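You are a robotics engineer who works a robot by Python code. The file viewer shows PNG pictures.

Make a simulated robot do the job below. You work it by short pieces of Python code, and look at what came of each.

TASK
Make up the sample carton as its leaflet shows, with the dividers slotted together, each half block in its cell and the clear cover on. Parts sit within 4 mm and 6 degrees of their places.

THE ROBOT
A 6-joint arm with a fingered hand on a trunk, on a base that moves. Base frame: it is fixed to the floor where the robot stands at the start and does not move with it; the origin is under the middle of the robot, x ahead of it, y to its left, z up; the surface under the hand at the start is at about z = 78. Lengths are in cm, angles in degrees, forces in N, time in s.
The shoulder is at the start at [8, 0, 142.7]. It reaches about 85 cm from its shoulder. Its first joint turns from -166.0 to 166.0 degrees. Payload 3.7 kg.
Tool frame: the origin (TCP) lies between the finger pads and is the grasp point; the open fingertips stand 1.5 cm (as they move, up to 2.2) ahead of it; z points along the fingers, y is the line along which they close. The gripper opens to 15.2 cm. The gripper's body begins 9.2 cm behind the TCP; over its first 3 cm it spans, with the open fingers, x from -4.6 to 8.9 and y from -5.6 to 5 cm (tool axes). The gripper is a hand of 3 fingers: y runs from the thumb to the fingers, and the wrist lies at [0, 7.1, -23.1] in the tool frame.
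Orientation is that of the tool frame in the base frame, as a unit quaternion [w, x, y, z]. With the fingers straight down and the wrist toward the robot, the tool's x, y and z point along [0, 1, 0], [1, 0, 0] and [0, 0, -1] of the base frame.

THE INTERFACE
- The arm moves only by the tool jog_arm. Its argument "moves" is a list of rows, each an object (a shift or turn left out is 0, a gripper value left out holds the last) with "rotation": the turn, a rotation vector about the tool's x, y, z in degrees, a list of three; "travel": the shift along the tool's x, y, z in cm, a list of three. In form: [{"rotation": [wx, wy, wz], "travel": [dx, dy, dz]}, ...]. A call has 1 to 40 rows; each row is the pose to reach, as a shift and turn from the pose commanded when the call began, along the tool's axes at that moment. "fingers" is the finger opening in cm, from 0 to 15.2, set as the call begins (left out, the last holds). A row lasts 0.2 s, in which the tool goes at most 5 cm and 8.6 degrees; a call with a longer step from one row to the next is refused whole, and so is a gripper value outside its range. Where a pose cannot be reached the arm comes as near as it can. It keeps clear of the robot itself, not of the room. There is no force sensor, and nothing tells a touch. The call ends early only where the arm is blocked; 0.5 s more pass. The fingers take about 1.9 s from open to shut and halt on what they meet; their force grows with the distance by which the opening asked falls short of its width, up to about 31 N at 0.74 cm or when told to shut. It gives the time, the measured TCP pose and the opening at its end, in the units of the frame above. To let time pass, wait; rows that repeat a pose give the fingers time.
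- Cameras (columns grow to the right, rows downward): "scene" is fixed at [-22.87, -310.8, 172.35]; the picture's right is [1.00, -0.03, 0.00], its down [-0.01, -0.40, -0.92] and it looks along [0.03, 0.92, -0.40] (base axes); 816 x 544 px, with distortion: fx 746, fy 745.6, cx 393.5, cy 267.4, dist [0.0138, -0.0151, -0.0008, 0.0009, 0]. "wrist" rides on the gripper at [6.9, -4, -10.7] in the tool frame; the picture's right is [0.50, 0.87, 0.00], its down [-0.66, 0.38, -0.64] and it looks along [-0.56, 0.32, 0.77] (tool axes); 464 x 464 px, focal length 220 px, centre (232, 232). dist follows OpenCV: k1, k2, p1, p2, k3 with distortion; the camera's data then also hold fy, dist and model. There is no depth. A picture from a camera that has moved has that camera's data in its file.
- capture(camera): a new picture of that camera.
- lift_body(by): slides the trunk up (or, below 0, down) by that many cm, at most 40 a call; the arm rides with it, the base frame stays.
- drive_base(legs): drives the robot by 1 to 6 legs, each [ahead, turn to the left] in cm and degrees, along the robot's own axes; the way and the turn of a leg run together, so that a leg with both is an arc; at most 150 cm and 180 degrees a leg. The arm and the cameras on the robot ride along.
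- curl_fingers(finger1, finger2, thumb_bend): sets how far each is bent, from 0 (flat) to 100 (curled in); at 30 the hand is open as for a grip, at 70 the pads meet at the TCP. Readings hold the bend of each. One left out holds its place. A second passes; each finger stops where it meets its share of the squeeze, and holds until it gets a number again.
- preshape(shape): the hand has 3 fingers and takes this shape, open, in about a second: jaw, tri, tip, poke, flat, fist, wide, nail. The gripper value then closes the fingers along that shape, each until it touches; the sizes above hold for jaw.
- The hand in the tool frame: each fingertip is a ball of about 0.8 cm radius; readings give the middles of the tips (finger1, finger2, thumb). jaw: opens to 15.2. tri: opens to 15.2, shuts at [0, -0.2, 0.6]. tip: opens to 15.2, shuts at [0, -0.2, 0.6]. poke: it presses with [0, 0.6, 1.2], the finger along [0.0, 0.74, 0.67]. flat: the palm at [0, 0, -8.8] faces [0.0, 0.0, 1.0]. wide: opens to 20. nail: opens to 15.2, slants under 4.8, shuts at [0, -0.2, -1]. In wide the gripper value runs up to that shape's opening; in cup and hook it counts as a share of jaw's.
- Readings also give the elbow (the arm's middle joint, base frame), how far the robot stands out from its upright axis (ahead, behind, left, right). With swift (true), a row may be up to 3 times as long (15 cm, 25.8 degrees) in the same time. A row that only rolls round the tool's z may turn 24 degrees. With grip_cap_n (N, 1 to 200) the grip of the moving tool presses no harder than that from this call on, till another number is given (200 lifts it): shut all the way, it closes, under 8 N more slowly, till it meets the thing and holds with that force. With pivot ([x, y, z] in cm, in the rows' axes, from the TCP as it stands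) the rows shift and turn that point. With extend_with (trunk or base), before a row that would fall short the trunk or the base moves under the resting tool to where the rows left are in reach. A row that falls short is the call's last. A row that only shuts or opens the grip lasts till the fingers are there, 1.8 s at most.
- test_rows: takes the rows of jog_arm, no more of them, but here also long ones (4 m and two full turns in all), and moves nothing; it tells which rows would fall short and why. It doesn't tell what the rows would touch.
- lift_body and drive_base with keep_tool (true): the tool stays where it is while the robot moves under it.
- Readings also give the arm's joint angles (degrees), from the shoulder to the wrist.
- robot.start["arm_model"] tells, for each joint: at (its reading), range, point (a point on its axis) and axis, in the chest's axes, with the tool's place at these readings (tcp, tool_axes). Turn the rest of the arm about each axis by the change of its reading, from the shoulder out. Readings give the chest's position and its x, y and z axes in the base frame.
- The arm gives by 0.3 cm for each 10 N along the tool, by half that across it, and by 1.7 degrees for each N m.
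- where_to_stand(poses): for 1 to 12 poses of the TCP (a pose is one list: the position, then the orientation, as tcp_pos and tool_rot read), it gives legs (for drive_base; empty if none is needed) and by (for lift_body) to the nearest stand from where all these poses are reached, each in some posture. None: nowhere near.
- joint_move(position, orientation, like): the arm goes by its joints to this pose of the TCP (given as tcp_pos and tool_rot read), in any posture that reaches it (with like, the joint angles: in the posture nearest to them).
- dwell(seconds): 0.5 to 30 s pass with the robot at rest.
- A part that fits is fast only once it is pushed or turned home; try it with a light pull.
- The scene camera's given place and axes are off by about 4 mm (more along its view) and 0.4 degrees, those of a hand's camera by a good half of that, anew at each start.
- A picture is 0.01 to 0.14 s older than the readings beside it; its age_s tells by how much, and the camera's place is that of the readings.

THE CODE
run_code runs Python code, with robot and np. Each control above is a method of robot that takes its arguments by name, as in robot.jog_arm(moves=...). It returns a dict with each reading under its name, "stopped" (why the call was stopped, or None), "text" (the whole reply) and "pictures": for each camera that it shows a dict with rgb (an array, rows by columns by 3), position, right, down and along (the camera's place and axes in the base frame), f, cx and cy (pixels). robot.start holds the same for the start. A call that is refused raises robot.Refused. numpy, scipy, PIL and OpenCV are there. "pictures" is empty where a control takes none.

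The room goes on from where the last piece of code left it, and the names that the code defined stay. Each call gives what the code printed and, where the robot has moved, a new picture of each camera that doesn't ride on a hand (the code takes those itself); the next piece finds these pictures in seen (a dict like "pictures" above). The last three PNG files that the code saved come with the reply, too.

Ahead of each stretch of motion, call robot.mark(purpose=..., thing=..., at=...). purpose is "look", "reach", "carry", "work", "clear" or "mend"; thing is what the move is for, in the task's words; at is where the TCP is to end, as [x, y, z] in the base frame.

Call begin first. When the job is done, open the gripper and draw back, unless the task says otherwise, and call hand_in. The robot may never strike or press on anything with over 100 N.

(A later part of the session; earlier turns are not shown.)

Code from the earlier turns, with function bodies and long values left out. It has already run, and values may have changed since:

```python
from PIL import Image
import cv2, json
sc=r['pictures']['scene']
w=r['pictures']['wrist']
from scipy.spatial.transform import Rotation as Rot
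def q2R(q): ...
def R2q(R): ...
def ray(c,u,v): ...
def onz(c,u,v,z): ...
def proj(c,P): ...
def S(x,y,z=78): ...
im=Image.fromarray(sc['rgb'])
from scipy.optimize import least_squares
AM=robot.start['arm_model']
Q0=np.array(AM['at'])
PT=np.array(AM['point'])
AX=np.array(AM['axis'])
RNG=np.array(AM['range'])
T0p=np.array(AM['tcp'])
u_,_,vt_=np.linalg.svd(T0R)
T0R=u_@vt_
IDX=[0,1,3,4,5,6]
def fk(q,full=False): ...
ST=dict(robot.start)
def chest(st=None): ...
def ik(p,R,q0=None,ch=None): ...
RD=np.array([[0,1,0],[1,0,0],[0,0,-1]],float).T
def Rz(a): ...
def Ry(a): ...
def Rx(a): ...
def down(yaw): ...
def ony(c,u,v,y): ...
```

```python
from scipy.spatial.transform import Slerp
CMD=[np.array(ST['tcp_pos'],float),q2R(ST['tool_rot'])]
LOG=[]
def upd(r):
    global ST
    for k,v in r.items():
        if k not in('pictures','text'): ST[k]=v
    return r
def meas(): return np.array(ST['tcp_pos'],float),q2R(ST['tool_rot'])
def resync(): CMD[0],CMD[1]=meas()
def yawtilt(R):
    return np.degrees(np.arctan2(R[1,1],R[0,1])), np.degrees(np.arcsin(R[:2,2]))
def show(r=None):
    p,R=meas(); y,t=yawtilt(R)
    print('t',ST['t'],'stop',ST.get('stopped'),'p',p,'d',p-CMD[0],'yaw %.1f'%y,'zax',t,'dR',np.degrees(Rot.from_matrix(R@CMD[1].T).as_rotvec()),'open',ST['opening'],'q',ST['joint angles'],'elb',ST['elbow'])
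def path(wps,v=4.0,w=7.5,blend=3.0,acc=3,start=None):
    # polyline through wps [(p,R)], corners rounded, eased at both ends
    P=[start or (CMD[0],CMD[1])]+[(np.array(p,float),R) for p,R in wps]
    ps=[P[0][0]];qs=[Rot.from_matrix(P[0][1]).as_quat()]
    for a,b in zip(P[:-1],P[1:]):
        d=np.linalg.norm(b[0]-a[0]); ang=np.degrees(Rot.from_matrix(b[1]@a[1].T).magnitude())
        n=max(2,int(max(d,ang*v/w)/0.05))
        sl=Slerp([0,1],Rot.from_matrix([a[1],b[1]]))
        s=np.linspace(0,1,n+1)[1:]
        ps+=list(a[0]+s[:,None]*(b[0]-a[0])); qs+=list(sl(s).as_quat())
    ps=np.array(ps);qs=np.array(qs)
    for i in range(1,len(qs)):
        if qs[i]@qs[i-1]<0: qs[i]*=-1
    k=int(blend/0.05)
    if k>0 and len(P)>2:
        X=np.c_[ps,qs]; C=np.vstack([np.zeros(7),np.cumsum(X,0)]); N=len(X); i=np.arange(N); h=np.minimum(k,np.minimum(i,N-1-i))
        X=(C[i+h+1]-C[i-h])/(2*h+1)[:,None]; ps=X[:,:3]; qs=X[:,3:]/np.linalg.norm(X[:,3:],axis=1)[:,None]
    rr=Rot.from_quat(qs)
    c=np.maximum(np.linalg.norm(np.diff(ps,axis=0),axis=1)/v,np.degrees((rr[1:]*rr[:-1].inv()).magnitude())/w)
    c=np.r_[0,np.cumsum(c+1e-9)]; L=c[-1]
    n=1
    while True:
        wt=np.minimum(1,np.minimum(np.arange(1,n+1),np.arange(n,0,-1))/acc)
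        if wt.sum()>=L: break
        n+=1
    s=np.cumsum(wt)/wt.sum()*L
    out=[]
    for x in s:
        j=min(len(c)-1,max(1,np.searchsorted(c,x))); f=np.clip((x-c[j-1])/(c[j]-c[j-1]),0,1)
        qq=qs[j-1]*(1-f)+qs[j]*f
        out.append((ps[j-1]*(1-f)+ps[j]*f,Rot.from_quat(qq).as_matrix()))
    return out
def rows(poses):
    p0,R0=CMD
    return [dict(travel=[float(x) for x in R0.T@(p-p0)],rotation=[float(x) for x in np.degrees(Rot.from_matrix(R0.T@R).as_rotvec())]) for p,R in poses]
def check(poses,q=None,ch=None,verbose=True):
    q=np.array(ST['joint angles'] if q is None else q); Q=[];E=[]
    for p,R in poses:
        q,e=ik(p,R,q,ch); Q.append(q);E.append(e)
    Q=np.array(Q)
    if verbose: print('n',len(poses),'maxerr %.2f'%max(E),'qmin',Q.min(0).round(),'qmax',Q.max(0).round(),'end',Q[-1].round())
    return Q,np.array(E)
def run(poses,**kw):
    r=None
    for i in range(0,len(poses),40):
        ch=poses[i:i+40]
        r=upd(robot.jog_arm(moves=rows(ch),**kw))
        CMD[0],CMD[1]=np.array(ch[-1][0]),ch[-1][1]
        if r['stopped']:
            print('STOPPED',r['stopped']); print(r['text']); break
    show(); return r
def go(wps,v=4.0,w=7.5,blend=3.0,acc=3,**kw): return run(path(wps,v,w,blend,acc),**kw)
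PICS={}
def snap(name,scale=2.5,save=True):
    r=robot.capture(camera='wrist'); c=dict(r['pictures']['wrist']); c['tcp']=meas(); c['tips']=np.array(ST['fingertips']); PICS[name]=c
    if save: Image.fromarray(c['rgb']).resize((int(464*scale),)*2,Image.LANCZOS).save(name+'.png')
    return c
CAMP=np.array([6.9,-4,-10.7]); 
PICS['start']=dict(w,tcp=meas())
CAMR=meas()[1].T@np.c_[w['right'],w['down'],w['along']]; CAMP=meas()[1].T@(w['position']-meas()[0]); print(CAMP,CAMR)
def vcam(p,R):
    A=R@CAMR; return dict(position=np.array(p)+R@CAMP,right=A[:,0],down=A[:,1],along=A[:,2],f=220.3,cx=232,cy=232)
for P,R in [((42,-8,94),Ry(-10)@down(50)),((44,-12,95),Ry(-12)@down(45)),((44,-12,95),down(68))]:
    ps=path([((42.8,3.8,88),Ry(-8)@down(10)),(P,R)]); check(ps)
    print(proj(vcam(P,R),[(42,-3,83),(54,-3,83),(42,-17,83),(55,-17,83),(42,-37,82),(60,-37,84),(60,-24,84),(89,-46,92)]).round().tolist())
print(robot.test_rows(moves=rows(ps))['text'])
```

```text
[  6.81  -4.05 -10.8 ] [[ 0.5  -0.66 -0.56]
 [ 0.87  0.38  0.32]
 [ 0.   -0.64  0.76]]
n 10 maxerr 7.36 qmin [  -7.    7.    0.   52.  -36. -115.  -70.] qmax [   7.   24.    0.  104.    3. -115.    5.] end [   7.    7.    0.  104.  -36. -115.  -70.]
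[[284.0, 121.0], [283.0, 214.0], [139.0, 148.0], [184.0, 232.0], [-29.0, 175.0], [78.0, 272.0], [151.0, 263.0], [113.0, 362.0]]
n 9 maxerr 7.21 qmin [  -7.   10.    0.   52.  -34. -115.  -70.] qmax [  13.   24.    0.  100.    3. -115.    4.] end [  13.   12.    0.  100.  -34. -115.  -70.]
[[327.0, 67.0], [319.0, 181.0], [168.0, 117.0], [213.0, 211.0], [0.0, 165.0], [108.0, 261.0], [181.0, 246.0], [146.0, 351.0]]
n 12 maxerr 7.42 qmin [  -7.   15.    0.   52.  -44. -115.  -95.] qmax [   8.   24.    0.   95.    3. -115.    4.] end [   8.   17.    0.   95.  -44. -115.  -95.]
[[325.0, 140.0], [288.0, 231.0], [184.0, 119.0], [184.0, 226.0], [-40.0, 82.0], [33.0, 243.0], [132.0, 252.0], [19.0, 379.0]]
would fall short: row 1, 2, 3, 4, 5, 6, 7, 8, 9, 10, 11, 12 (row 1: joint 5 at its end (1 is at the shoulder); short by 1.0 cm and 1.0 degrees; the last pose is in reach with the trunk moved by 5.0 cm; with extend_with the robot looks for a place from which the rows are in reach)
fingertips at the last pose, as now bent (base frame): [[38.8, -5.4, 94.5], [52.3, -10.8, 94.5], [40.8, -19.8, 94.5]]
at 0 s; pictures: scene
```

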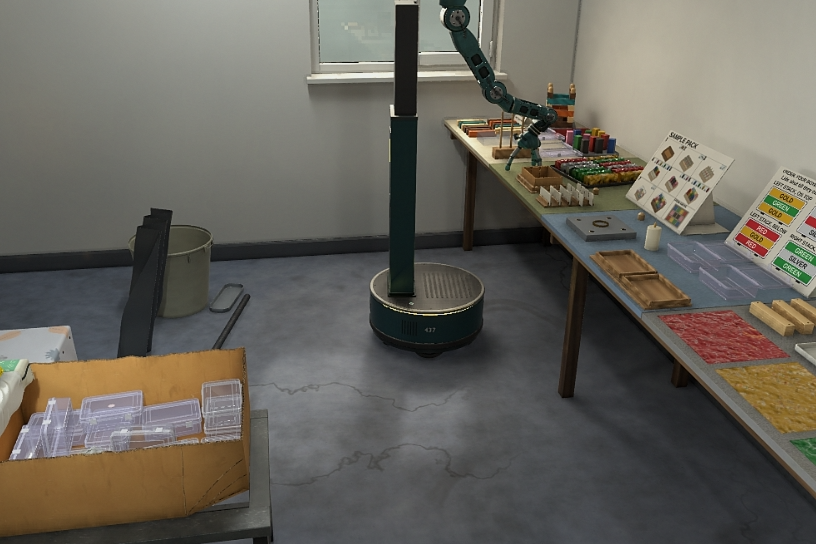

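```python
# closed-form IK (elbow as now), arm frame
L1=np.linalg.norm(PT[3]-PT[1]); L2=np.linalg.norm(PT[5]-PT[3])
WT=T0R.T@(PT[5]-T0p); A7=T0R.T@AX[6]
def elev(v): return np.degrees(np.arctan2(v[2],np.hypot(v[0],v[1])))
e1_0=elev(PT[3]-PT[1]); e2_0=elev(PT[5]-PT[3]); ef_0=elev(AX[4])
def ikc(p,R,ch=None):
    cp,cR=ch or chest()
    pl=cR.T@(np.array(p)-cp); Rl=cR.T@R
    W=pl+Rl@WT-PT[1]; d=np.linalg.norm(W)
    if d>L1+L2-0.05: return None,d
    az=np.degrees(np.arctan2(W[1],W[0])); a=np.degrees(np.arccos((L1*L1+d*d-L2*L2)/(2*L1*d))); b=np.degrees(np.arccos((L2*L2+d*d-L1*L1)/(2*L2*d)))
    e1=elev(W)-a; e2=elev(W)+b
    q=Q0.copy(); q[0]=-az; q[1]=Q0[1]+e1-e1_0; q[3]=Q0[3]+(e2-e1)-(e2_0-e1_0)
    ef=np.radians(e2+ef_0-e2_0); B=Rz(az)
    fdir=B@np.array([np.cos(ef),0,np.sin(ef)]); up=B@np.array([-np.sin(ef),0,np.cos(ef)]); lf=B@np.array([0,1,0])
    a7=Rl@A7
    q[5]=-np.degrees(np.arccos(fdir@a7)); q[4]=np.degrees(np.arctan2(a7@lf,-(a7@up)))
    q[6]=0; _,R0=fk(q); ax=R0@A7
    q[6]=np.degrees(Rot.from_matrix(Rl@R0.T).as_rotvec()@ax)
    return q,d
def margin(q):
    return -99 if q is None else min(np.min(q[IDX]-RNG[IDX,0]),np.min(RNG[IDX,1]-q[IDX]))
print(ikc(*meas()),ikc((48,-10,85),down(96)))
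ch=(np.array([-8.04,0,0]),np.eye(3))
for dz in (-64,-58,-52,-46,-40,-30):
    print('TCP below shoulder',dz)
    for rr in (25,30,35,40,45,50,55,60,64):
        print('  r',rr,[int(margin(ikc((rr,0,dz),down(y),ch)[0])) for y in range(0,181,15)])
```

```text
(array([  -5.22,   25.19,    0.  ,   48.96,    3.67, -114.  ,    5.5 ]), np.float64(57.87376412875842)) (array([  4.3 ,  16.49,   0.  ,  74.92, -39.45, -84.5 , -98.83]), np.float64(52.347733774417335))
TCP below shoulder -64
  r 25 [-6, -5, -3, 0, 5, 12, 20, 29, 39, 50, 45, 21, -7]
  r 30 [-2, -2, 0, 3, 8, 14, 22, 31, 41, 51, 42, 19, -7]
  r 35 [4, 5, 6, 9, 13, 18, 26, 34, 43, 53, 40, 18, -7]
  r 40 [-99, -99, -99, -99, 23, 26, 31, 38, 47, 56, 40, 18, -7]
  r 45 [-99, -99, -99, -99, -99, -99, -99, 30, 42, 49, 43, 19, -7]
  r 50 [-99, -99, -99, -99, -99, -99, -99, -99, -99, -99, 27, 25, -7]
  r 55 [-99, -99, -99, -99, -99, -99, -99, -99, -99, -99, -99, -99, -99]
  r 60 [-99, -99, -99, -99, -99, -99, -99, -99, -99, -99, -99, -99, -99]
  r 64 [-99, -99, -99, -99, -99, -99, -99, -99, -99, -99, -99, -99, -99]
TCP below shoulder -58
  r 25 [-20, -19, -16, -11, -5, 1, 10, 19, 29, 36, 34, 16, -7]
  r 30 [-17, -16, -13, -9, -3, 3, 12, 21, 30, 40, 34, 14, -7]
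  r 35 [-12, -11, -9, -5, 0, 7, 15, 23, 32, 42, 33, 13, -7]
  r 40 [-3, -2, -1, 1, 6, 11, 19, 27, 35, 44, 33, 13, -7]
  r 45 [-99, -99, -99, -99, 18, 20, 25, 32, 40, 48, 34, 14, -7]
  r 50 [-99, -99, -99, -99, -99, -99, -99, 30, 43, 51, 36, 15, -7]
  r 55 [-99, -99, -99, -99, -99, -99, -99, -99, -99, -99, 26, 20, -7]
  r 60 [-99, -99, -99, -99, -99, -99, -99, -99, -99, -99, -99, -99, -99]
  r 64 [-99, -99, -99, -99, -99, -99, -99, -99, -99, -99, -99, -99, -99]
TCP below shoulder -52
  r 25 [-33, -31, -28, -22, -16, -8, 0, 9, 19, 23, 21, 13, -7]
  r 30 [-30, -29, -25, -20, -13, -5, 2, 11, 20, 29, 28, 11, -7]
  r 35 [-26, -24, -21, -16, -10, -2, 5, 13, 22, 31, 27, 10, -7]
  r 40 [-19, -18, -15, -11, -5, 1, 9, 17, 25, 33, 27, 10, -7]
  r 45 [-6, -6, -5, -2, 1, 7, 14, 21, 29, 37, 28, 10, -7]
  r 50 [-99, -99, -99, -99, -99, 18, 22, 28, 35, 42, 29, 11, -7]
  r 55 [-99, -99, -99, -99, -99, -99, -99, -99, 35, 46, 33, 13, -7]
  r 60 [-99, -99, -99, -99, -99, -99, -99, -99, -99, -99, -99, 19, -7]
  r 64 [-99, -99, -99, -99, -99, -99, -99, -99, -99, -99, -99, -99, -99]
TCP below shoulder -46
  r 25 [-45, -44, -39, -32, -25, -17, -9, 0, 8, 12, 10, 9, -7]
  r 30 [-42, -41, -36, -30, -22, -15, -6, 1, 10, 18, 18, 8, -7]
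  r 35 [-38, -36, -32, -26, -19, -11, -3, 4, 12, 20, 22, 7, -7]
  r 40 [-31, -30, -26, -21, -15, -7, 0, 8, 15, 23, 22, 7, -7]
  r 45 [-22, -21, -18, -14, -9, -2, 4, 12, 20, 26, 23, 8, -7]
  r 50 [-99, -99, -99, -1, 0, 5, 11, 18, 25, 32, 24, 8, -7]
  r 55 [-99, -99, -99, -99, -99, -99, 24, 27, 33, 39, 27, 10, -7]
  r 60 [-99, -99, -99, -99, -99, -99, -99, -99, -99, 31, 32, 12, -7]
  r 64 [-99, -99, -99, -99, -99, -99, -99, -99, -99, -99, -99, -99, -99]
TCP below shoulder -40
  r 25 [-58, -55, -48, -40, -33, -25, -18, -10, -3, 3, 1, 0, -7]
  r 30 [-54, -51, -45, -38, -30, -22, -15, -7, 0, 6, 9, 5, -7]
  r 35 [-49, -47, -41, -34, -27, -19, -11, -4, 2, 8, 13, 4, -7]
  r 40 [-42, -41, -36, -30, -22, -15, -7, 0, 6, 12, 17, 5, -7]
  r 45 [-34, -32, -29, -23, -17, -10, -3, 4, 11, 17, 19, 5, -7]
  r 50 [-19, -18, -17, -14, -9, -3, 3, 10, 16, 22, 20, 6, -7]
  r 55 [-99, -99, -99, -99, -99, 8, 12, 17, 24, 29, 23, 7, -7]
  r 60 [-99, -99, -99, -99, -99, -99, -99, -99, 35, 39, 26, 9, -7]
  r 64 [-99, -99, -99, -99, -99, -99, -99, -99, -99, -99, 22, 12, -7]
TCP below shoulder -30
  r 25 [-49, -48, -44, -40, -35, -30, -26, -23, -20, -18, -17, -17, -17]
  r 30 [-56, -53, -48, -41, -35, -29, -24, -20, -16, -14, -12, -11, -11]
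  r 35 [-63, -56, -49, -41, -34, -27, -21, -16, -12, -9, -7, -5, -7]
  r 40 [-59, -54, -47, -39, -31, -24, -18, -12, -7, -3, -1, 0, -7]
  r 45 [-49, -47, -41, -34, -27, -20, -13, -7, -2, 1, 4, 2, -7]
  r 50 [-37, -35, -32, -27, -21, -14, -7, -1, 3, 8, 11, 3, -7]
  r 55 [-99, -99, -99, -8, -9, -5, 0, 5, 11, 16, 17, 4, -7]
  r 60 [-99, -99, -99, -99, -99, -99, -99, 17, 21, 25, 20, 6, -7]
  r 64 [-99, -99, -99, -99, -99, -99, -99, -99, -99, 33, 24, 8, -7]
at 0 s; pictures: none, as the robot has not moved
```

```python
def look(A,tilt): return Rz(A)@Ry(-tilt)@down(60)
def check(poses,ch=None,verbose=True):
    out=[ikc(p,R,ch) for p,R in poses]
    m=[margin(q) for q,d in out]; D=[d for q,d in out]
    if verbose: print('n',len(poses),'min margin %.1f at %d'%(min(m),int(np.argmin(m))),'dmax %.1f'%max(D),'end',None if out[-1][0] is None else out[-1][0].round())
    return min(m),max(D)
ch5=(chest()[0]+[0,0,5],chest()[1]); st5=(CMD[0]+[0,0,5],CMD[1])
Pa,Ra=(48,-12,97),look(-30,26)
ps=path([((45,1,91),Ry(-14)@down(8)),(Pa,Ra)],start=st5); check(ps,ch5)
print(proj(vcam(Pa,Ra),[(42,-3,83),(54,-3,83),(42,-17,83),(55,-17,83),(42,-37,82),(60,-37,84),(60,-24,84),(89,-46,92)]).round().tolist(),vcam(Pa,Ra)['position'])
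LEAF=[(77,-26,78),(83,-68,78),(98,-66,108),(92,-24,108)]
for Pb,Rb in [((64,-34,103),look(-22,42)),((68,-37,101),look(-20,40)),((66,-35,99),look(-20,45))]:
    ps=path([(Pb,Rb)],start=(np.array(Pa),Ra)); check(ps,ch5)
    print(proj(vcam(Pb,Rb),LEAF).round().tolist(),vcam(Pb,Rb)['position'])
print(proj(sc,LEAF),(620+6,120+76.5),(680,234),(735,159.5),(671,130))
```

```text
n 8 min margin -8.3 at 3 dmax 56.7 end [   5.   13.    0.   94.  -35. -115.  -40.]
[[338.0, -150.0], [354.0, 82.0], [136.0, 35.0], [226.0, 148.0], [25.0, 133.0], [145.0, 212.0], [204.0, 192.0], [201.0, 287.0]] [ 37.68  -6.16 103.23]
n 9 min margin 1.6 at 0 dmax 57.7 end [ 27.  43.   0.  50. -34. -73. -48.]
[[338.0, 23.0], [118.0, 131.0], [165.0, 271.0], [358.0, 277.0]] [ 51.8  -29.18 105.72]
n 11 min margin -99.0 at 8 dmax 63.3 end None
[[368.0, 4.0], [106.0, 130.0], [157.0, 287.0], [382.0, 299.0]] [ 55.74 -32.65 104.18]
n 10 min margin -99.0 at 9 dmax 60.9 end None
[[353.0, 23.0], [101.0, 130.0], [157.0, 280.0], [360.0, 297.0]] [ 53.52 -30.57 101.03]
[[621.01 197.1 ]
 [674.79 234.25]
 [730.13 148.77]
 [667.23 121.61]] (626, 196.5) (680, 234) (735, 159.5) (671, 130)
at 0 s; pictures: none, as the robot has not moved
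```

```python
Pa,Ra=(49,0,96),Ry(-24)@down(10)
ps=path([(Pa,Ra)],start=st5); m,d=check(ps,ch5)
print(proj(vcam(Pa,Ra),[(42,-3,83),(54,-3,83),(42,-17,83),(55,-17,83),(42,-37,82),(60,-37,84),(60,-24,84),(89,-46,92)]).round().tolist(),vcam(Pa,Ra)['position'])
if m>0:
    robot.mark(purpose='look',thing='carton and leaflet',at=list(Pa))
    upd(robot.lift_body(by=5)); resync(); show()
    go([(Pa,Ra)])
    snap('p1')
```

```text
n 6 min margin -8.0 at 4 dmax 56.8 end [  -2.   14.    0.   93.   -7. -123.  -10.]
[[92.0, 92.0], [211.0, 158.0], [49.0, 209.0], [160.0, 231.0], [20.0, 286.0], [136.0, 296.0], [168.0, 264.0], [223.0, 334.0]] [ 39.88   6.   103.76]
at 0 s; pictures: none, as the robot has not moved
```

```python
Pa,Ra=(53,0,96),Ry(-31)@down(12)
ps=path([(Pa,Ra)],start=st5); m,d=check(ps,ch5)
print(proj(vcam(Pa,Ra),[(42,-3,83),(54,-3,83),(42,-17,83),(55,-17,83),(42,-37,82),(60,-37,84),(60,-24,84),(89,-46,92)]).round().tolist(),vcam(Pa,Ra)['position'])
if m>0:
    robot.mark(purpose='look',thing='carton and leaflet',at=list(Pa))
    upd(robot.lift_body(by=5)); resync(); show()
    go([(Pa,Ra)])
    snap('p1')
```

```text
n 7 min margin -3.0 at 2 dmax 57.1 end [  -2.   16.    0.   89.   -8. -114.  -10.]
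[[-22.0, 31.0], [167.0, 131.0], [-42.0, 196.0], [117.0, 219.0], [-52.0, 289.0], [101.0, 290.0], [132.0, 255.0], [200.0, 320.0]] [ 42.83   5.82 102.49]
at 0 s; pictures: none, as the robot has not moved
```

```python
Pa,Ra=(50,2,95),Ry(-31)@down(5)
ps=path([((45.5,3.8,88.5),Ry(-16)@down(2)),(Pa,Ra)],start=st5); m,d=check(ps,ch5)
print(proj(vcam(Pa,Ra),[(42,-3,83),(54,-3,83),(42,-17,83),(55,-17,83),(42,-37,82),(60,-37,84),(60,-24,84),(89,-46,92)]).round().tolist(),vcam(Pa,Ra)['position'])
if m>0:
    robot.mark(purpose='look',thing='carton and leaflet',at=list(Pa))
    upd(robot.lift_body(by=5)); resync(); show()
    go([((45.5,3.8,88.5),Ry(-16)@down(2)),(Pa,Ra)])
    snap('p1')
```

```text
n 7 min margin -1.1 at 2 dmax 57.0 end [  -4.   11.    0.   94.   -3. -114.   -1.]
[[46.0, 128.0], [187.0, 169.0], [29.0, 244.0], [148.0, 245.0], [17.0, 316.0], [137.0, 305.0], [162.0, 273.0], [228.0, 325.0]] [ 40.47   8.43 101.87]
at 0 s; pictures: none, as the robot has not moved
```

```python
Pa,Ra=(50,2,94),Ry(-32)@down(5)
wp=[((46,3.8,87.5),Ry(-17)@down(2)),(Pa,Ra)]
ps=path(wp,start=st5); m,d=check(ps,ch5)
if m>0:
    robot.mark(purpose='look',thing='carton and leaflet',at=list(Pa))
    upd(robot.lift_body(by=5)); resync(); show()
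    go(wp)
    snap('p1')
```

```text
n 7 min margin 0.3 at 1 dmax 57.1 end [  -4.   10.    0.   93.   -3. -111.   -1.]
t 1.2 stop None p [42.67  3.82 84.76] d [0. 0. 0.] yaw -0.0 zax [-0.08 -0.08] dR [0. 0. 0.] open 15.18 q [-5.2, 25.2, 0.0, 49.0, 3.6, -114.1, 5.5] elb [25.57, 1.62, 118.17]
t 3.0 stop None p [50.   1.9 93.9] d [ 0.  -0.1 -0.1] yaw 5.6 zax [31.79  0.1 ] dR [ 0.2   0.21 -0.14] open 15.18 q [-3.9, 10.4, 0.0, 92.8, -2.6, -111.5, -0.9] elb [17.74, 0.62, 114.71]
at 3 s; pictures: scene, p1.png
```

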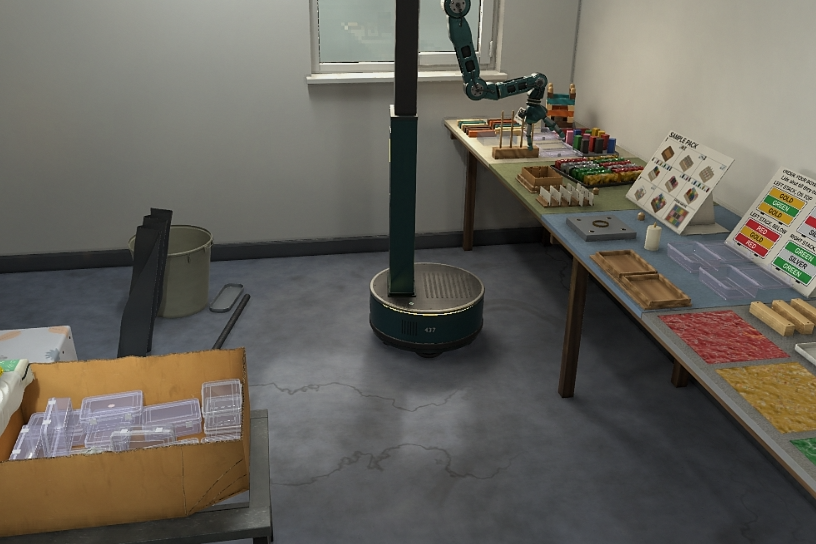

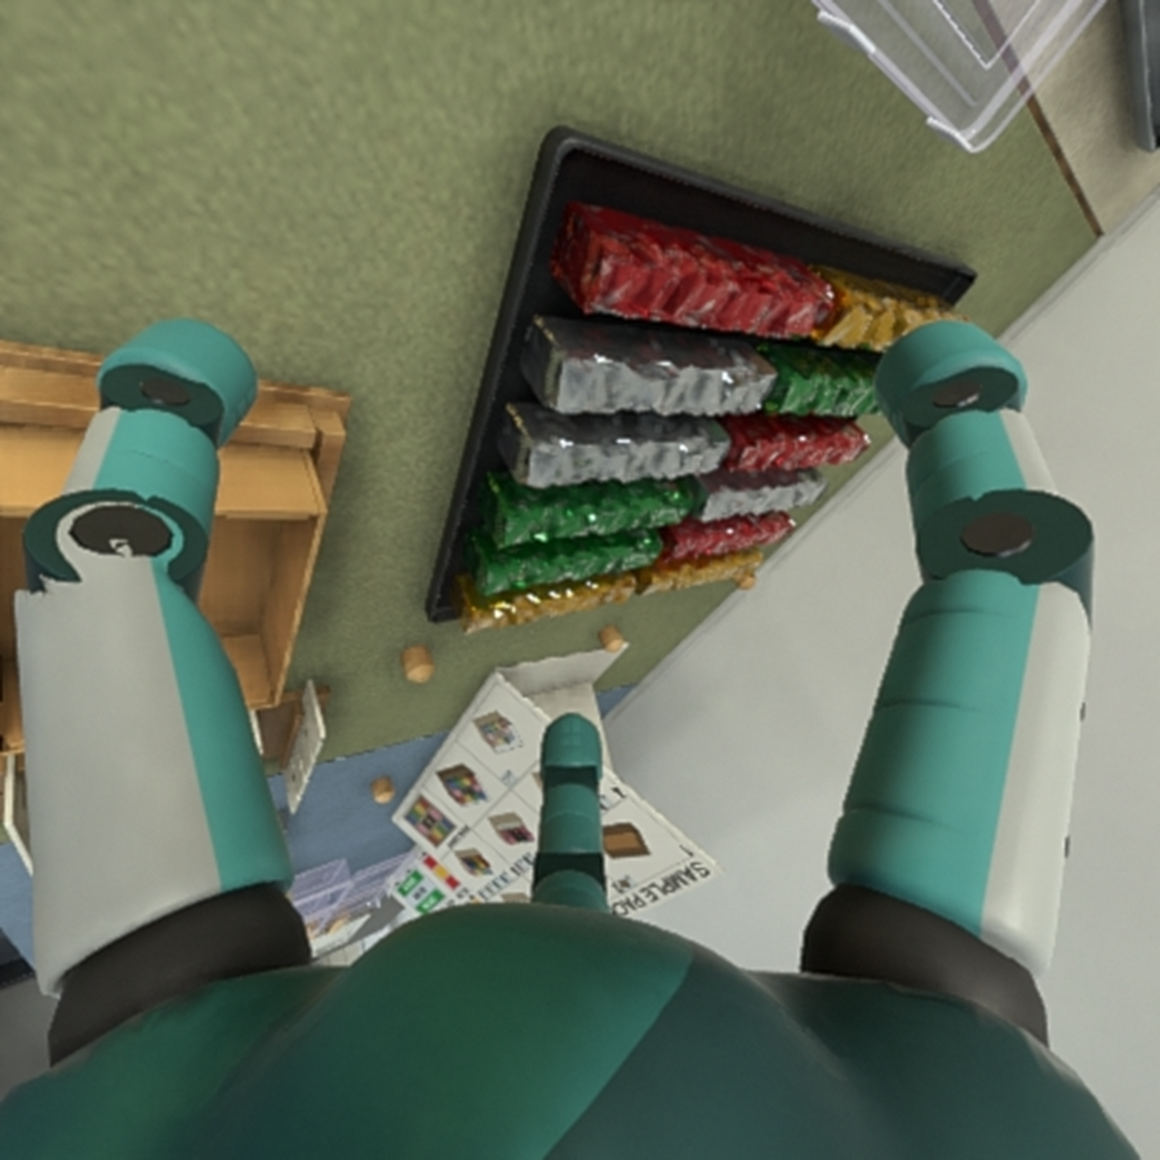

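```python
def tri(obs):
    A=np.zeros((3,3));b=np.zeros(3)
    for c,u,v in obs:
        d=ray(c,u,v);d/=np.linalg.norm(d);M=np.eye(3)-np.outer(d,d);A+=M;b+=M@np.array(c['position'])
    P=np.linalg.solve(A,b); return P,[ (proj(c,P)[0]-[u,v]).round(1).tolist() for c,u,v in obs]
p1=PICS['p1']
C=lambda x,y:(505+x/14-.5,155+y/14-.5)
for z in (83.5,84,84.5): print(z,onz(p1,326/2.5,515/2.5,z),onz(p1,277/2.5,705/2.5,z),[onz(sc,*C(*p),z) for p in [(612,160),(805,312),(425,335),(248,175)]])
print(onz(p1,350/2.5,400/2.5,78.6),onz(p1,560/2.5,128/2.5,80),onz(p1,975/2.5,150/2.5,81),onz(p1,820/2.5,15/2.5,81),onz(p1,1155/2.5,148/2.5,79))
print(onz(p1,325/2.5,738/2.5,83.5),onz(p1,292/2.5,812/2.5,83.5))
s2=seen['scene']
Image.fromarray(s2['rgb']).crop((440,90,630,180)).resize((1520,720),Image.BICUBIC).save('a.png')
```

```text
83.5 [49.2  -7.96 83.5 ] [ 51.44 -23.88  83.5 ] [array([53.04,  1.06, 83.5 ]), array([ 55.16, -15.33,  83.5 ]), array([ 43.52, -17.29,  83.5 ]), array([41.51, -0.24, 83.5 ])]
84 [48.94 -7.48 84.  ] [ 51.11 -22.94  84.  ] [array([52.61, -0.69, 84.  ]), array([ 54.72, -16.99,  84.  ]), array([ 43.14, -18.94,  84.  ]), array([41.14, -1.99, 84.  ])]
84.5 [48.68 -7.01 84.5 ] [ 50.79 -21.99  84.5 ] [array([52.19, -2.45, 84.5 ]), array([ 54.28, -18.65,  84.5 ]), array([ 42.77, -20.59,  84.5 ]), array([40.78, -3.73, 84.5 ])]
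[50.49 -5.44 78.6 ] [52.59  7.74 80.  ] [71.2  18.01 81.  ] [58.41 15.05 81.  ] [90.01 28.03 79.  ]
[ 56.03 -29.62  83.5 ] [ 57.68 -43.54  83.5 ]
at 3 s; pictures: a.png
```

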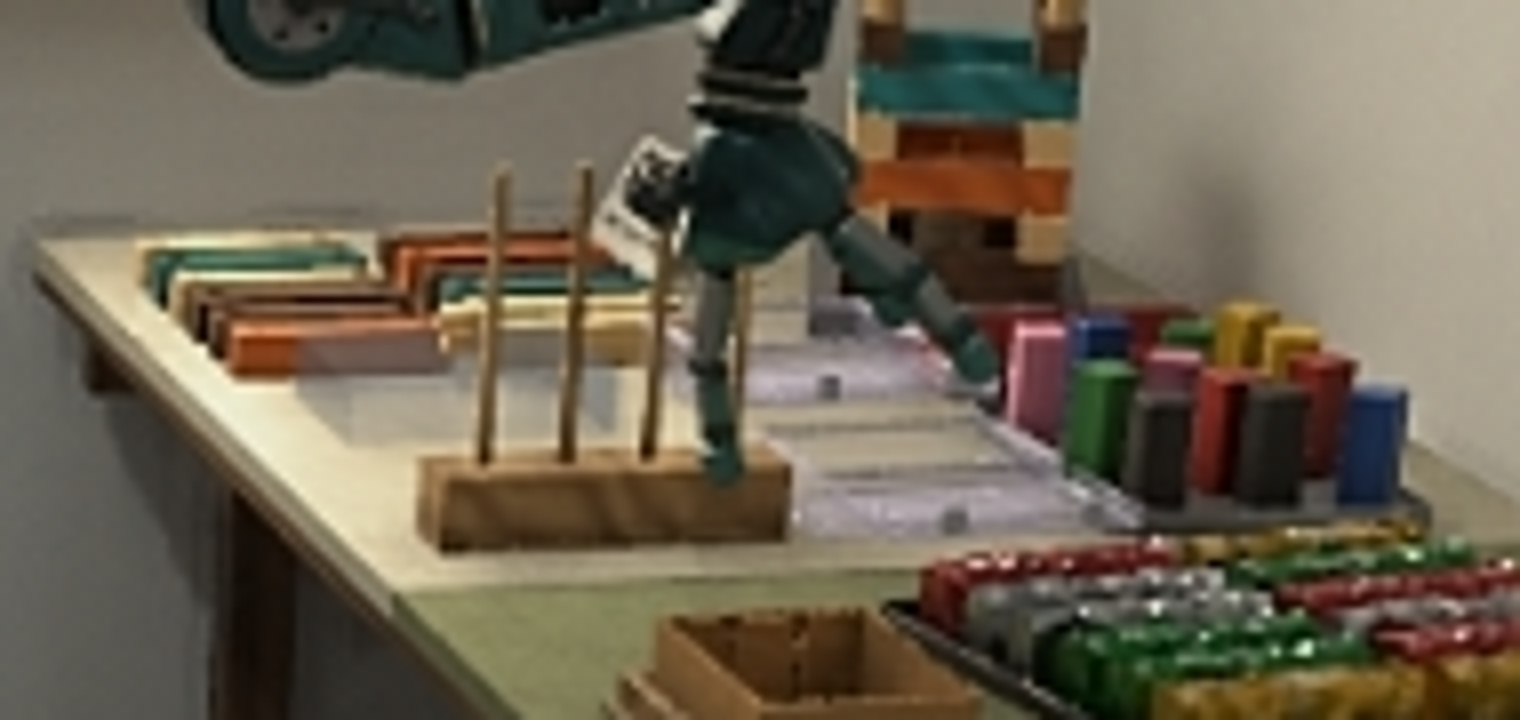

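```python
def chat(x,y,h,z): return np.array([x,y,z]),Rz(h)
for st in [(10,-13,-50,147.7),(8,-12,-52,147.7)]:
    ch=chat(*st); print(st)
    for n,P,y in [('long',(57,-37,83),128),('long up',(57,-37,92),128),('long2',(52.5,-37,83),128),('cart',(46,-16,83),128),('cart up',(42,-16,94),128),('short',(40,-39,83),68),('short up',(40,-39,92),68),('short3',(48,-39,83),68),('s place',(45,-20,83),158),('s place up',(45,-20,93),158),('s place3 up',(44,-12,93),158)]:
        q,d=ikc(P,down(y),ch); print('  ',n,round(margin(q)),round(d,1))
```

```text
(10, -13, -50, 147.7)
   long 44 57.4
   long up 31 51.2
   long2 38 54.5
   cart 44 50.1
   cart up 24 39.0
   short 35 51.6
   short up 19 44.7
   short3 35 56.3
   s place 29 47.7
   s place up 20 39.3
   s place3 up 35 39.9
(8, -12, -52, 147.7)
   long 39 59.0
   long up 32 53.0
   long2 39 56.1
   cart 46 51.2
   cart up 25 40.1
   short 35 53.1
   short up 20 46.3
   short3 38 57.9
   s place 26 48.8
   s place up 18 40.6
   s place3 up 35 41.0
at 3 s; pictures: none, as the robot has not moved
```

```python
robot.mark(purpose='look',thing='leaflet',at=[62,-48,101])
upd(robot.drive_base(legs=[[2,-50],[15,0]])); resync(); show(); print(ST['robot x, y, heading'],ST['chest position'])
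c=snap('p2')
LEAF=[(73.5,-33,78),(79.5,-75,78),(94,-73,104),(88,-31,104)]
for Pb,Rb in [((64,-50,99),look(-5,42)),((66,-50,99),look(-5,40)),((66,-46,99),look(-12,40))]:
    ps=path([(Pb,Rb)]); check(ps)
    print(proj(vcam(Pb,Rb),LEAF).round().tolist(),vcam(Pb,Rb)['position'])
```

```text
t 6.8 stop None p [ 45.03 -49.01  94.01] d [0. 0. 0.] yaw -44.1 zax [ 20.21 -23.96] dR [0. 0. 0.] open 15.18 q [-3.9, 10.3, 0.0, 92.9, -2.7, -111.2, -0.8] elb [23.06, -25.03, 114.45]
[11.29, -11.97, -49.7] [11.18, -11.88, 147.61]
n 15 min margin 4.5 at 0 dmax 52.1 end [-15.  23.   0.  76. -22. -68. -74.]
[[395.0, 44.0], [79.0, 106.0], [131.0, 274.0], [366.0, 277.0]] [ 50.93 -48.96 101.72]
n 15 min margin 4.5 at 0 dmax 53.8 end [-17.  28.   0.  69. -24. -68. -73.]
[[402.0, 34.0], [71.0, 103.0], [125.0, 280.0], [374.0, 283.0]] [ 53.03 -48.97 102.18]
n 14 min margin 4.4 at 0 dmax 52.2 end [-23.  24.   0.  75. -29. -76. -61.]
[[379.0, 19.0], [76.0, 120.0], [132.0, 279.0], [371.0, 284.0]] [ 53.25 -43.39 102.18]
at 7 s; pictures: scene, p2.png
```

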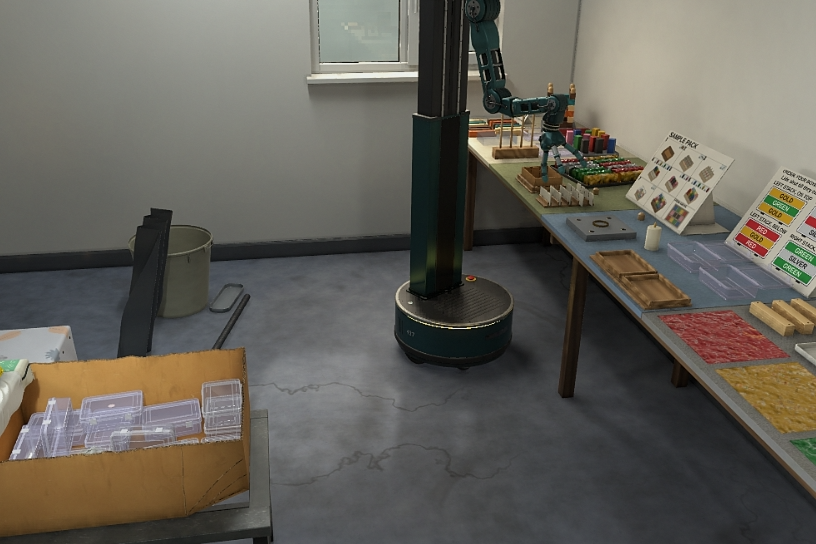

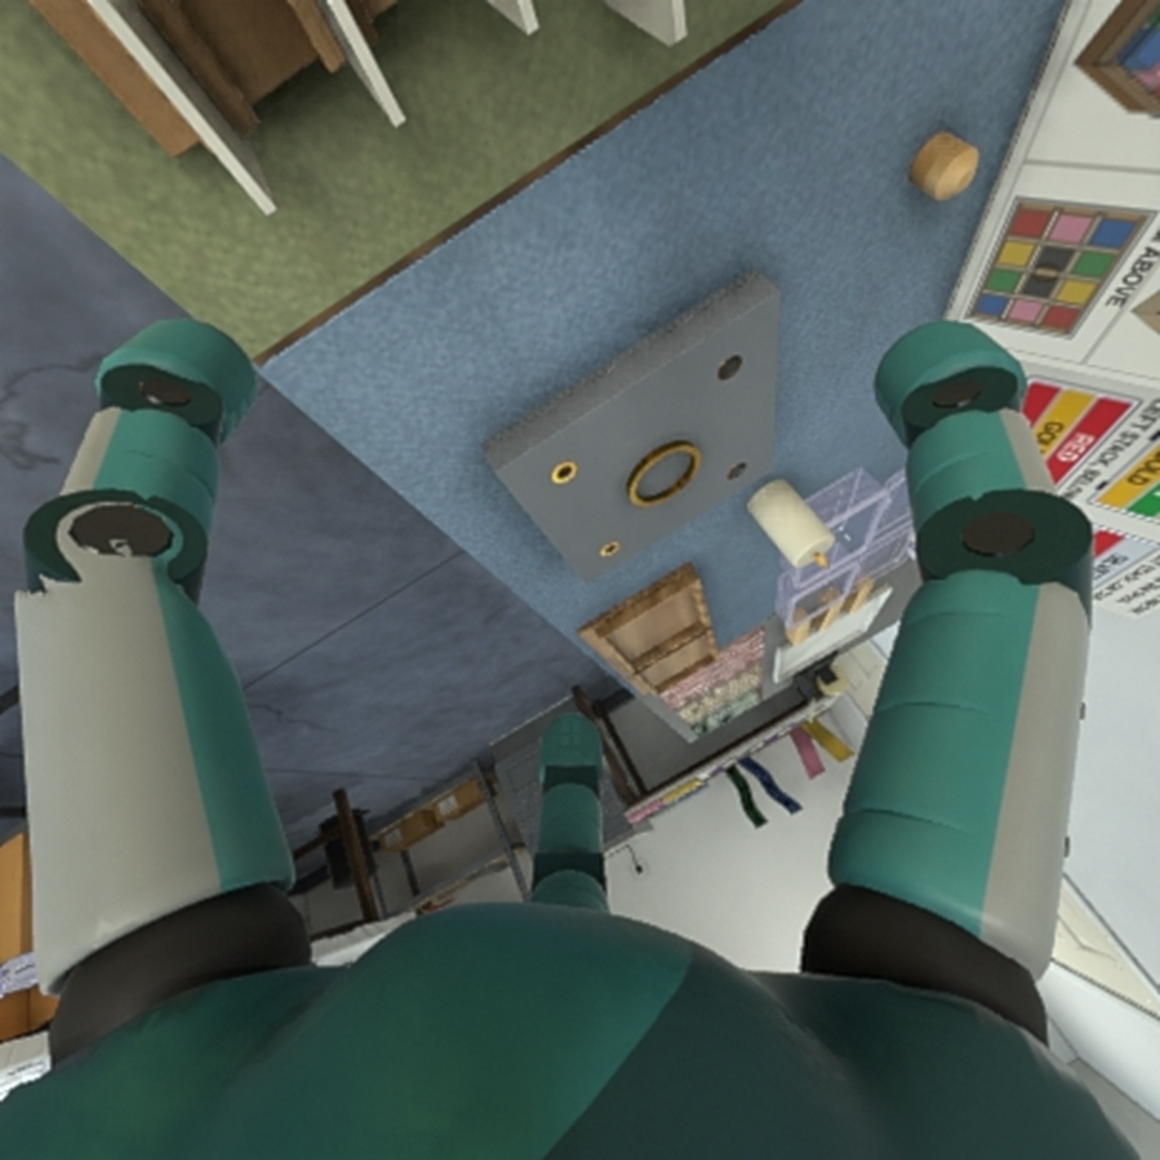

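```python
go([((65,-50,99),look(-3,43))])
c=snap('p3',save=False)
Image.fromarray(c['rgb']).rotate(180).crop((30,140,430,464)).resize((1600,1296),Image.LANCZOS).save('a.png')
```

```text
t 10.3 stop None p [ 65.16 -50.    98.84] d [ 0.16  0.   -0.16] yaw 64.2 zax [42.9  -1.64] dR [0.38 0.03 0.18] open 15.18 q [-14.7, 24.3, 0.0, 73.8, -20.3, -65.1, -75.8] elb [30.66, -28.05, 118.07]
at 10 s; pictures: scene, a.png
```

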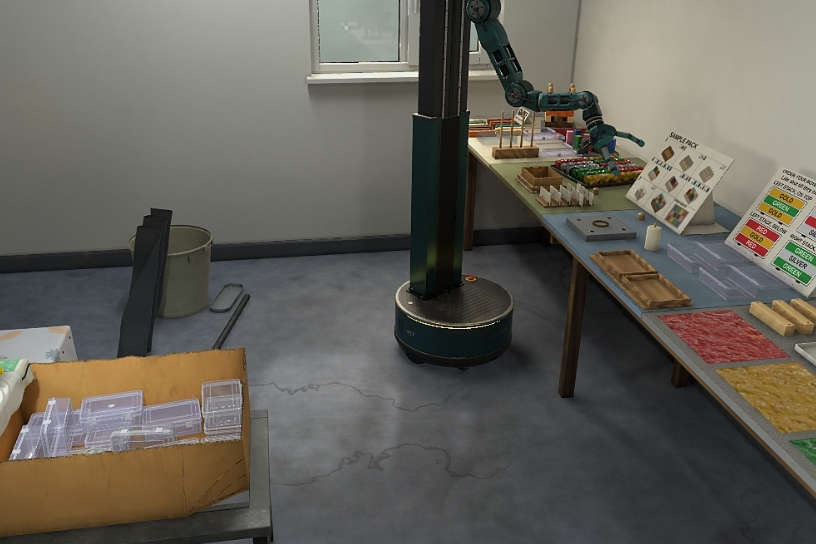

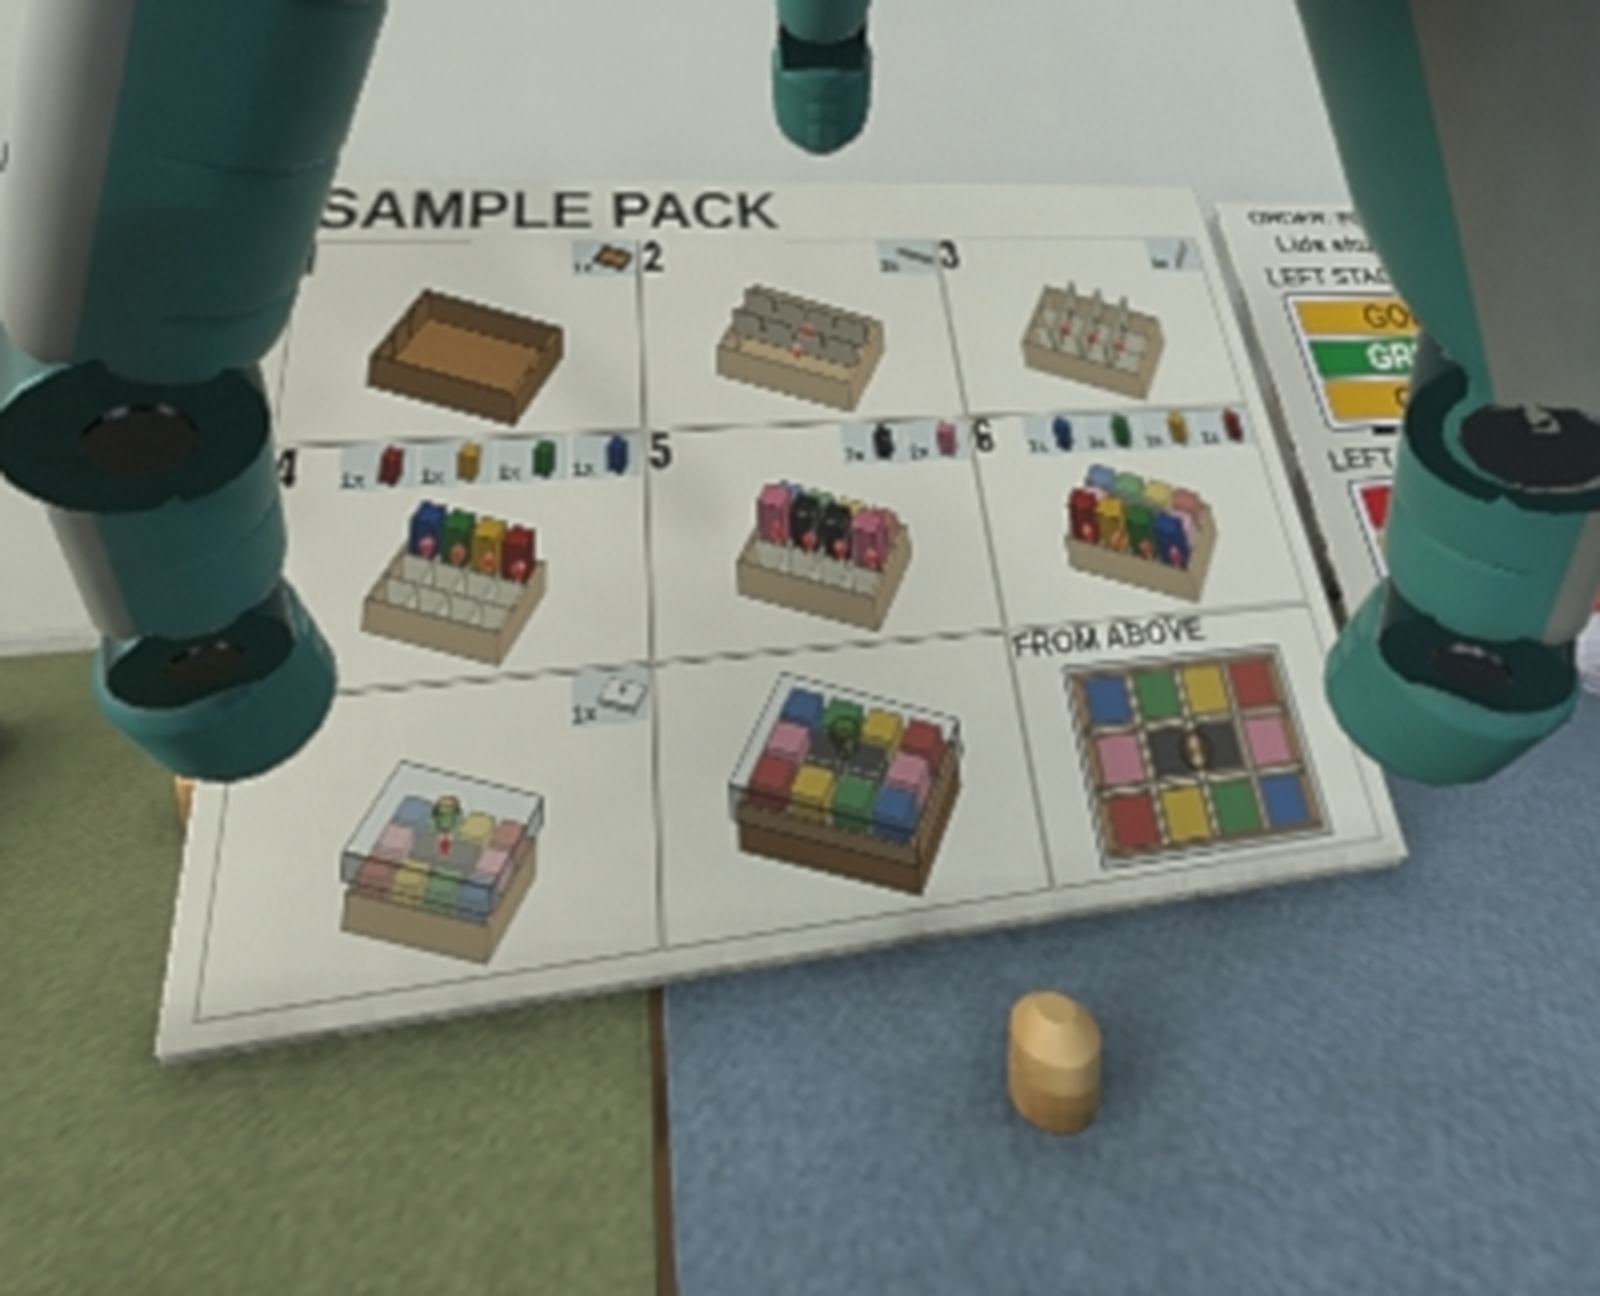

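```python
wp=[((52,-36,95),down(112))]
m,d=check(path(wp))
if m>2:
    robot.mark(purpose='reach',thing='long divider',at=[53,-37,83])
    go(wp); snap('p4')
```

```text
n 12 min margin 36.3 at 11 dmax 52.1 end [ -31.    8.    0.   97.  -30.  -79. -132.]
t 12.9 stop None p [ 52.24 -36.19  94.99] d [ 0.24 -0.19 -0.01] yaw 112.1 zax [-0.29  0.29] dR [0.29 0.29 0.15] open 15.18 q [-30.6, 8.9, 0.0, 96.5, -29.4, -78.5, -132.3] elb [24.91, -21.35, 114.25]
at 13 s; pictures: scene, p4.png
```

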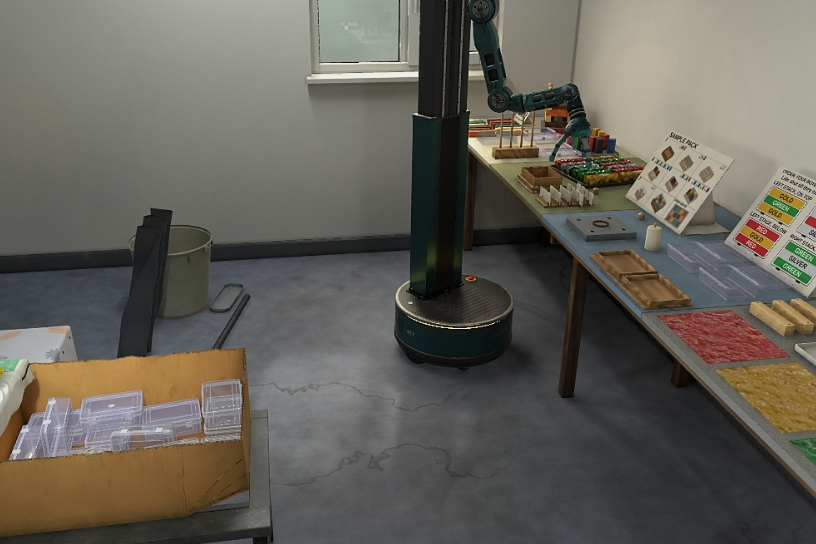

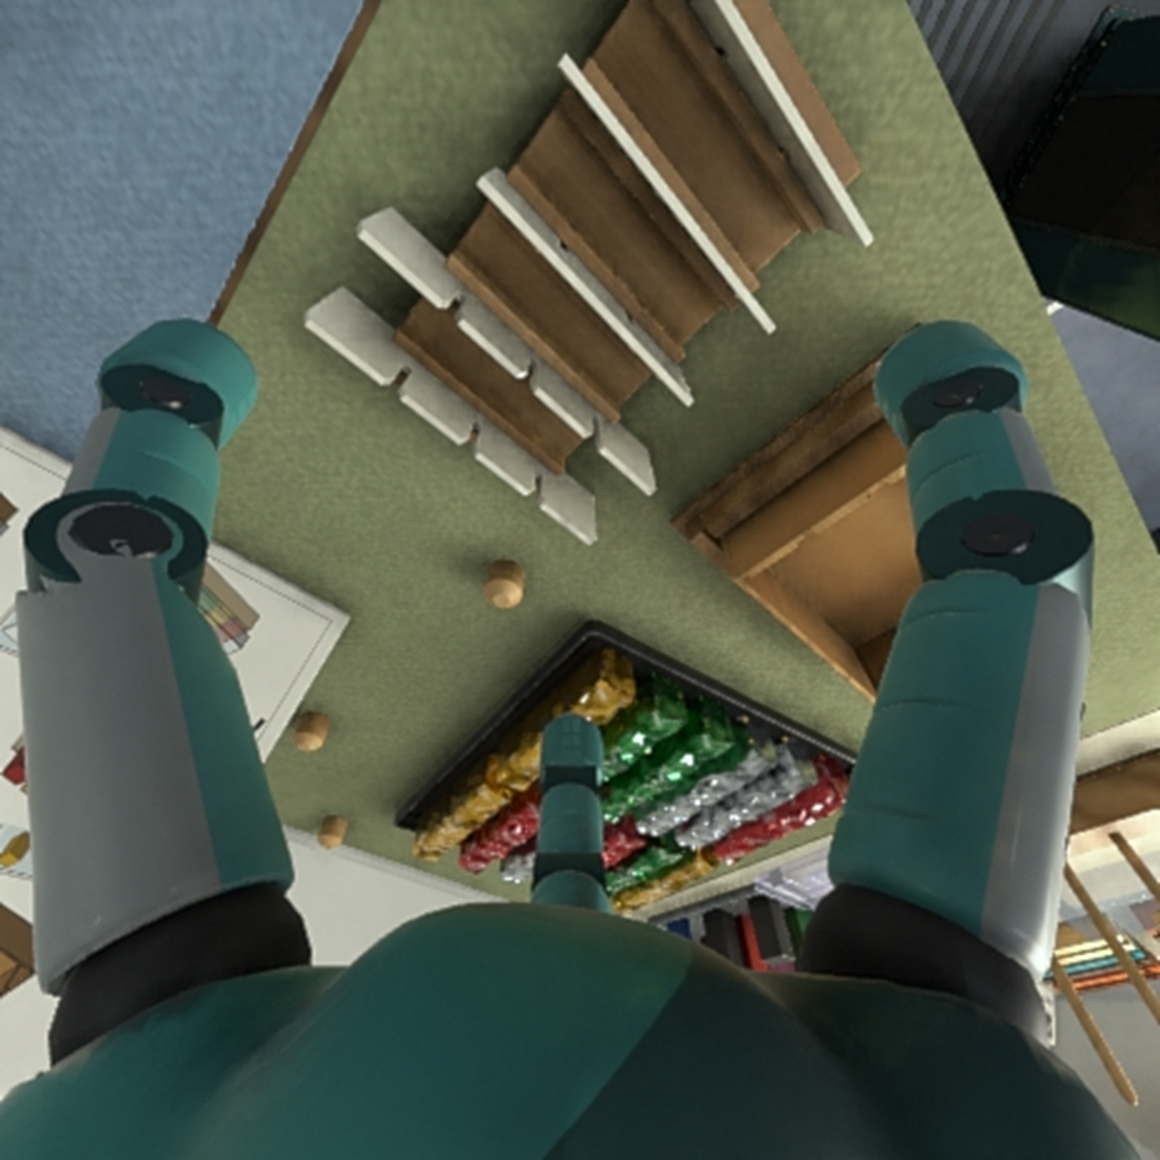

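```python
from PIL import ImageDraw
p2,p4=PICS['p2'],PICS['p4']
for a,b in [((399,125),(564,60)),((532,32),(482,182)),((678,41),(361,230))]:
    print(tri([(p2,a[0]/2.5,a[1]/2.5),(p4,b[0]/2.5,b[1]/2.5)]))
print('carton',tri([(p1,277/2.5,705/2.5),(p4,738/2.5,581/2.5)]))
print('leaf',tri([(p1,497/2.5,670/2.5),(p4,351/2.5,613/2.5),(PICS['p3'],464-30-158/4,464-140-1060/4)]))
TH=8.0
def T2B(a,b,z=0): return Rz(TH)@np.array([a,b,0.])+[0,0,z]
def B2T(P): return Rz(-TH)@np.array(P,float)
def ortho(c,z,a0,a1,b0,b1,s=50,grid=1.0,name=None,marks=(),gain=1.0):
    # plan view in the table frame: a (depth) up, b (left) to the left
    bb=b1-(np.arange(int((b1-b0)*s))+.5)/s; aa=a1-(np.arange(int((a1-a0)*s))+.5)/s
    B,A=np.meshgrid(bb,aa); P=np.c_[A.ravel(),B.ravel(),np.full(A.size,z)]@Rz(TH).T
    uv=proj(c,P).astype(np.float32)-0.5
    img=cv2.remap(c['rgb'],uv[:,0].reshape(A.shape),uv[:,1].reshape(A.shape),cv2.INTER_CUBIC)
    I=Image.fromarray(np.clip(img*gain,0,255).astype(np.uint8)); d=ImageDraw.Draw(I,'RGBA')
    if grid:
        for a in np.arange(np.ceil(a0),a1,grid):
            d.line([(0,(a1-a)*s),(I.width,(a1-a)*s)],fill=(0,255,255,60)); d.text((2,(a1-a)*s),'%g'%a,fill=(255,255,0))
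        for b in np.arange(np.ceil(b0),b1,grid):
            d.line([((b1-b)*s,0),((b1-b)*s,I.height)],fill=(0,255,255,60)); d.text(((b1-b)*s+2,2),'%g'%b,fill=(255,255,0))
    for m in marks:
        d.line([((b1-p[1])*s,(a1-p[0])*s) for p in m],fill=(255,0,255,200))
    if name: I.save(name)
    return I
ortho(p4,83.5,30,54,-54,-33,name='a.png')
```

```text
(array([ 46.42, -44.1 ,  83.46]), [[5.4, -7.3], [3.5, -9.0]])
(array([ 50.39, -43.55,  83.29]), [[6.0, -8.5], [1.8, -7.7]])
(array([ 54.76, -45.19,  82.9 ]), [[5.9, -7.2], [0.6, -6.8]])
carton (array([ 51.69, -23.35,  83.9 ]), [[3.4, 0.3], [2.4, -2.6]])
leaf (array([ 75.22, -31.9 ,  78.47]), [[1.3, 0.7], [-0.3, -0.3], [1.3, -4.0]])
at 13 s; pictures: a.png
```

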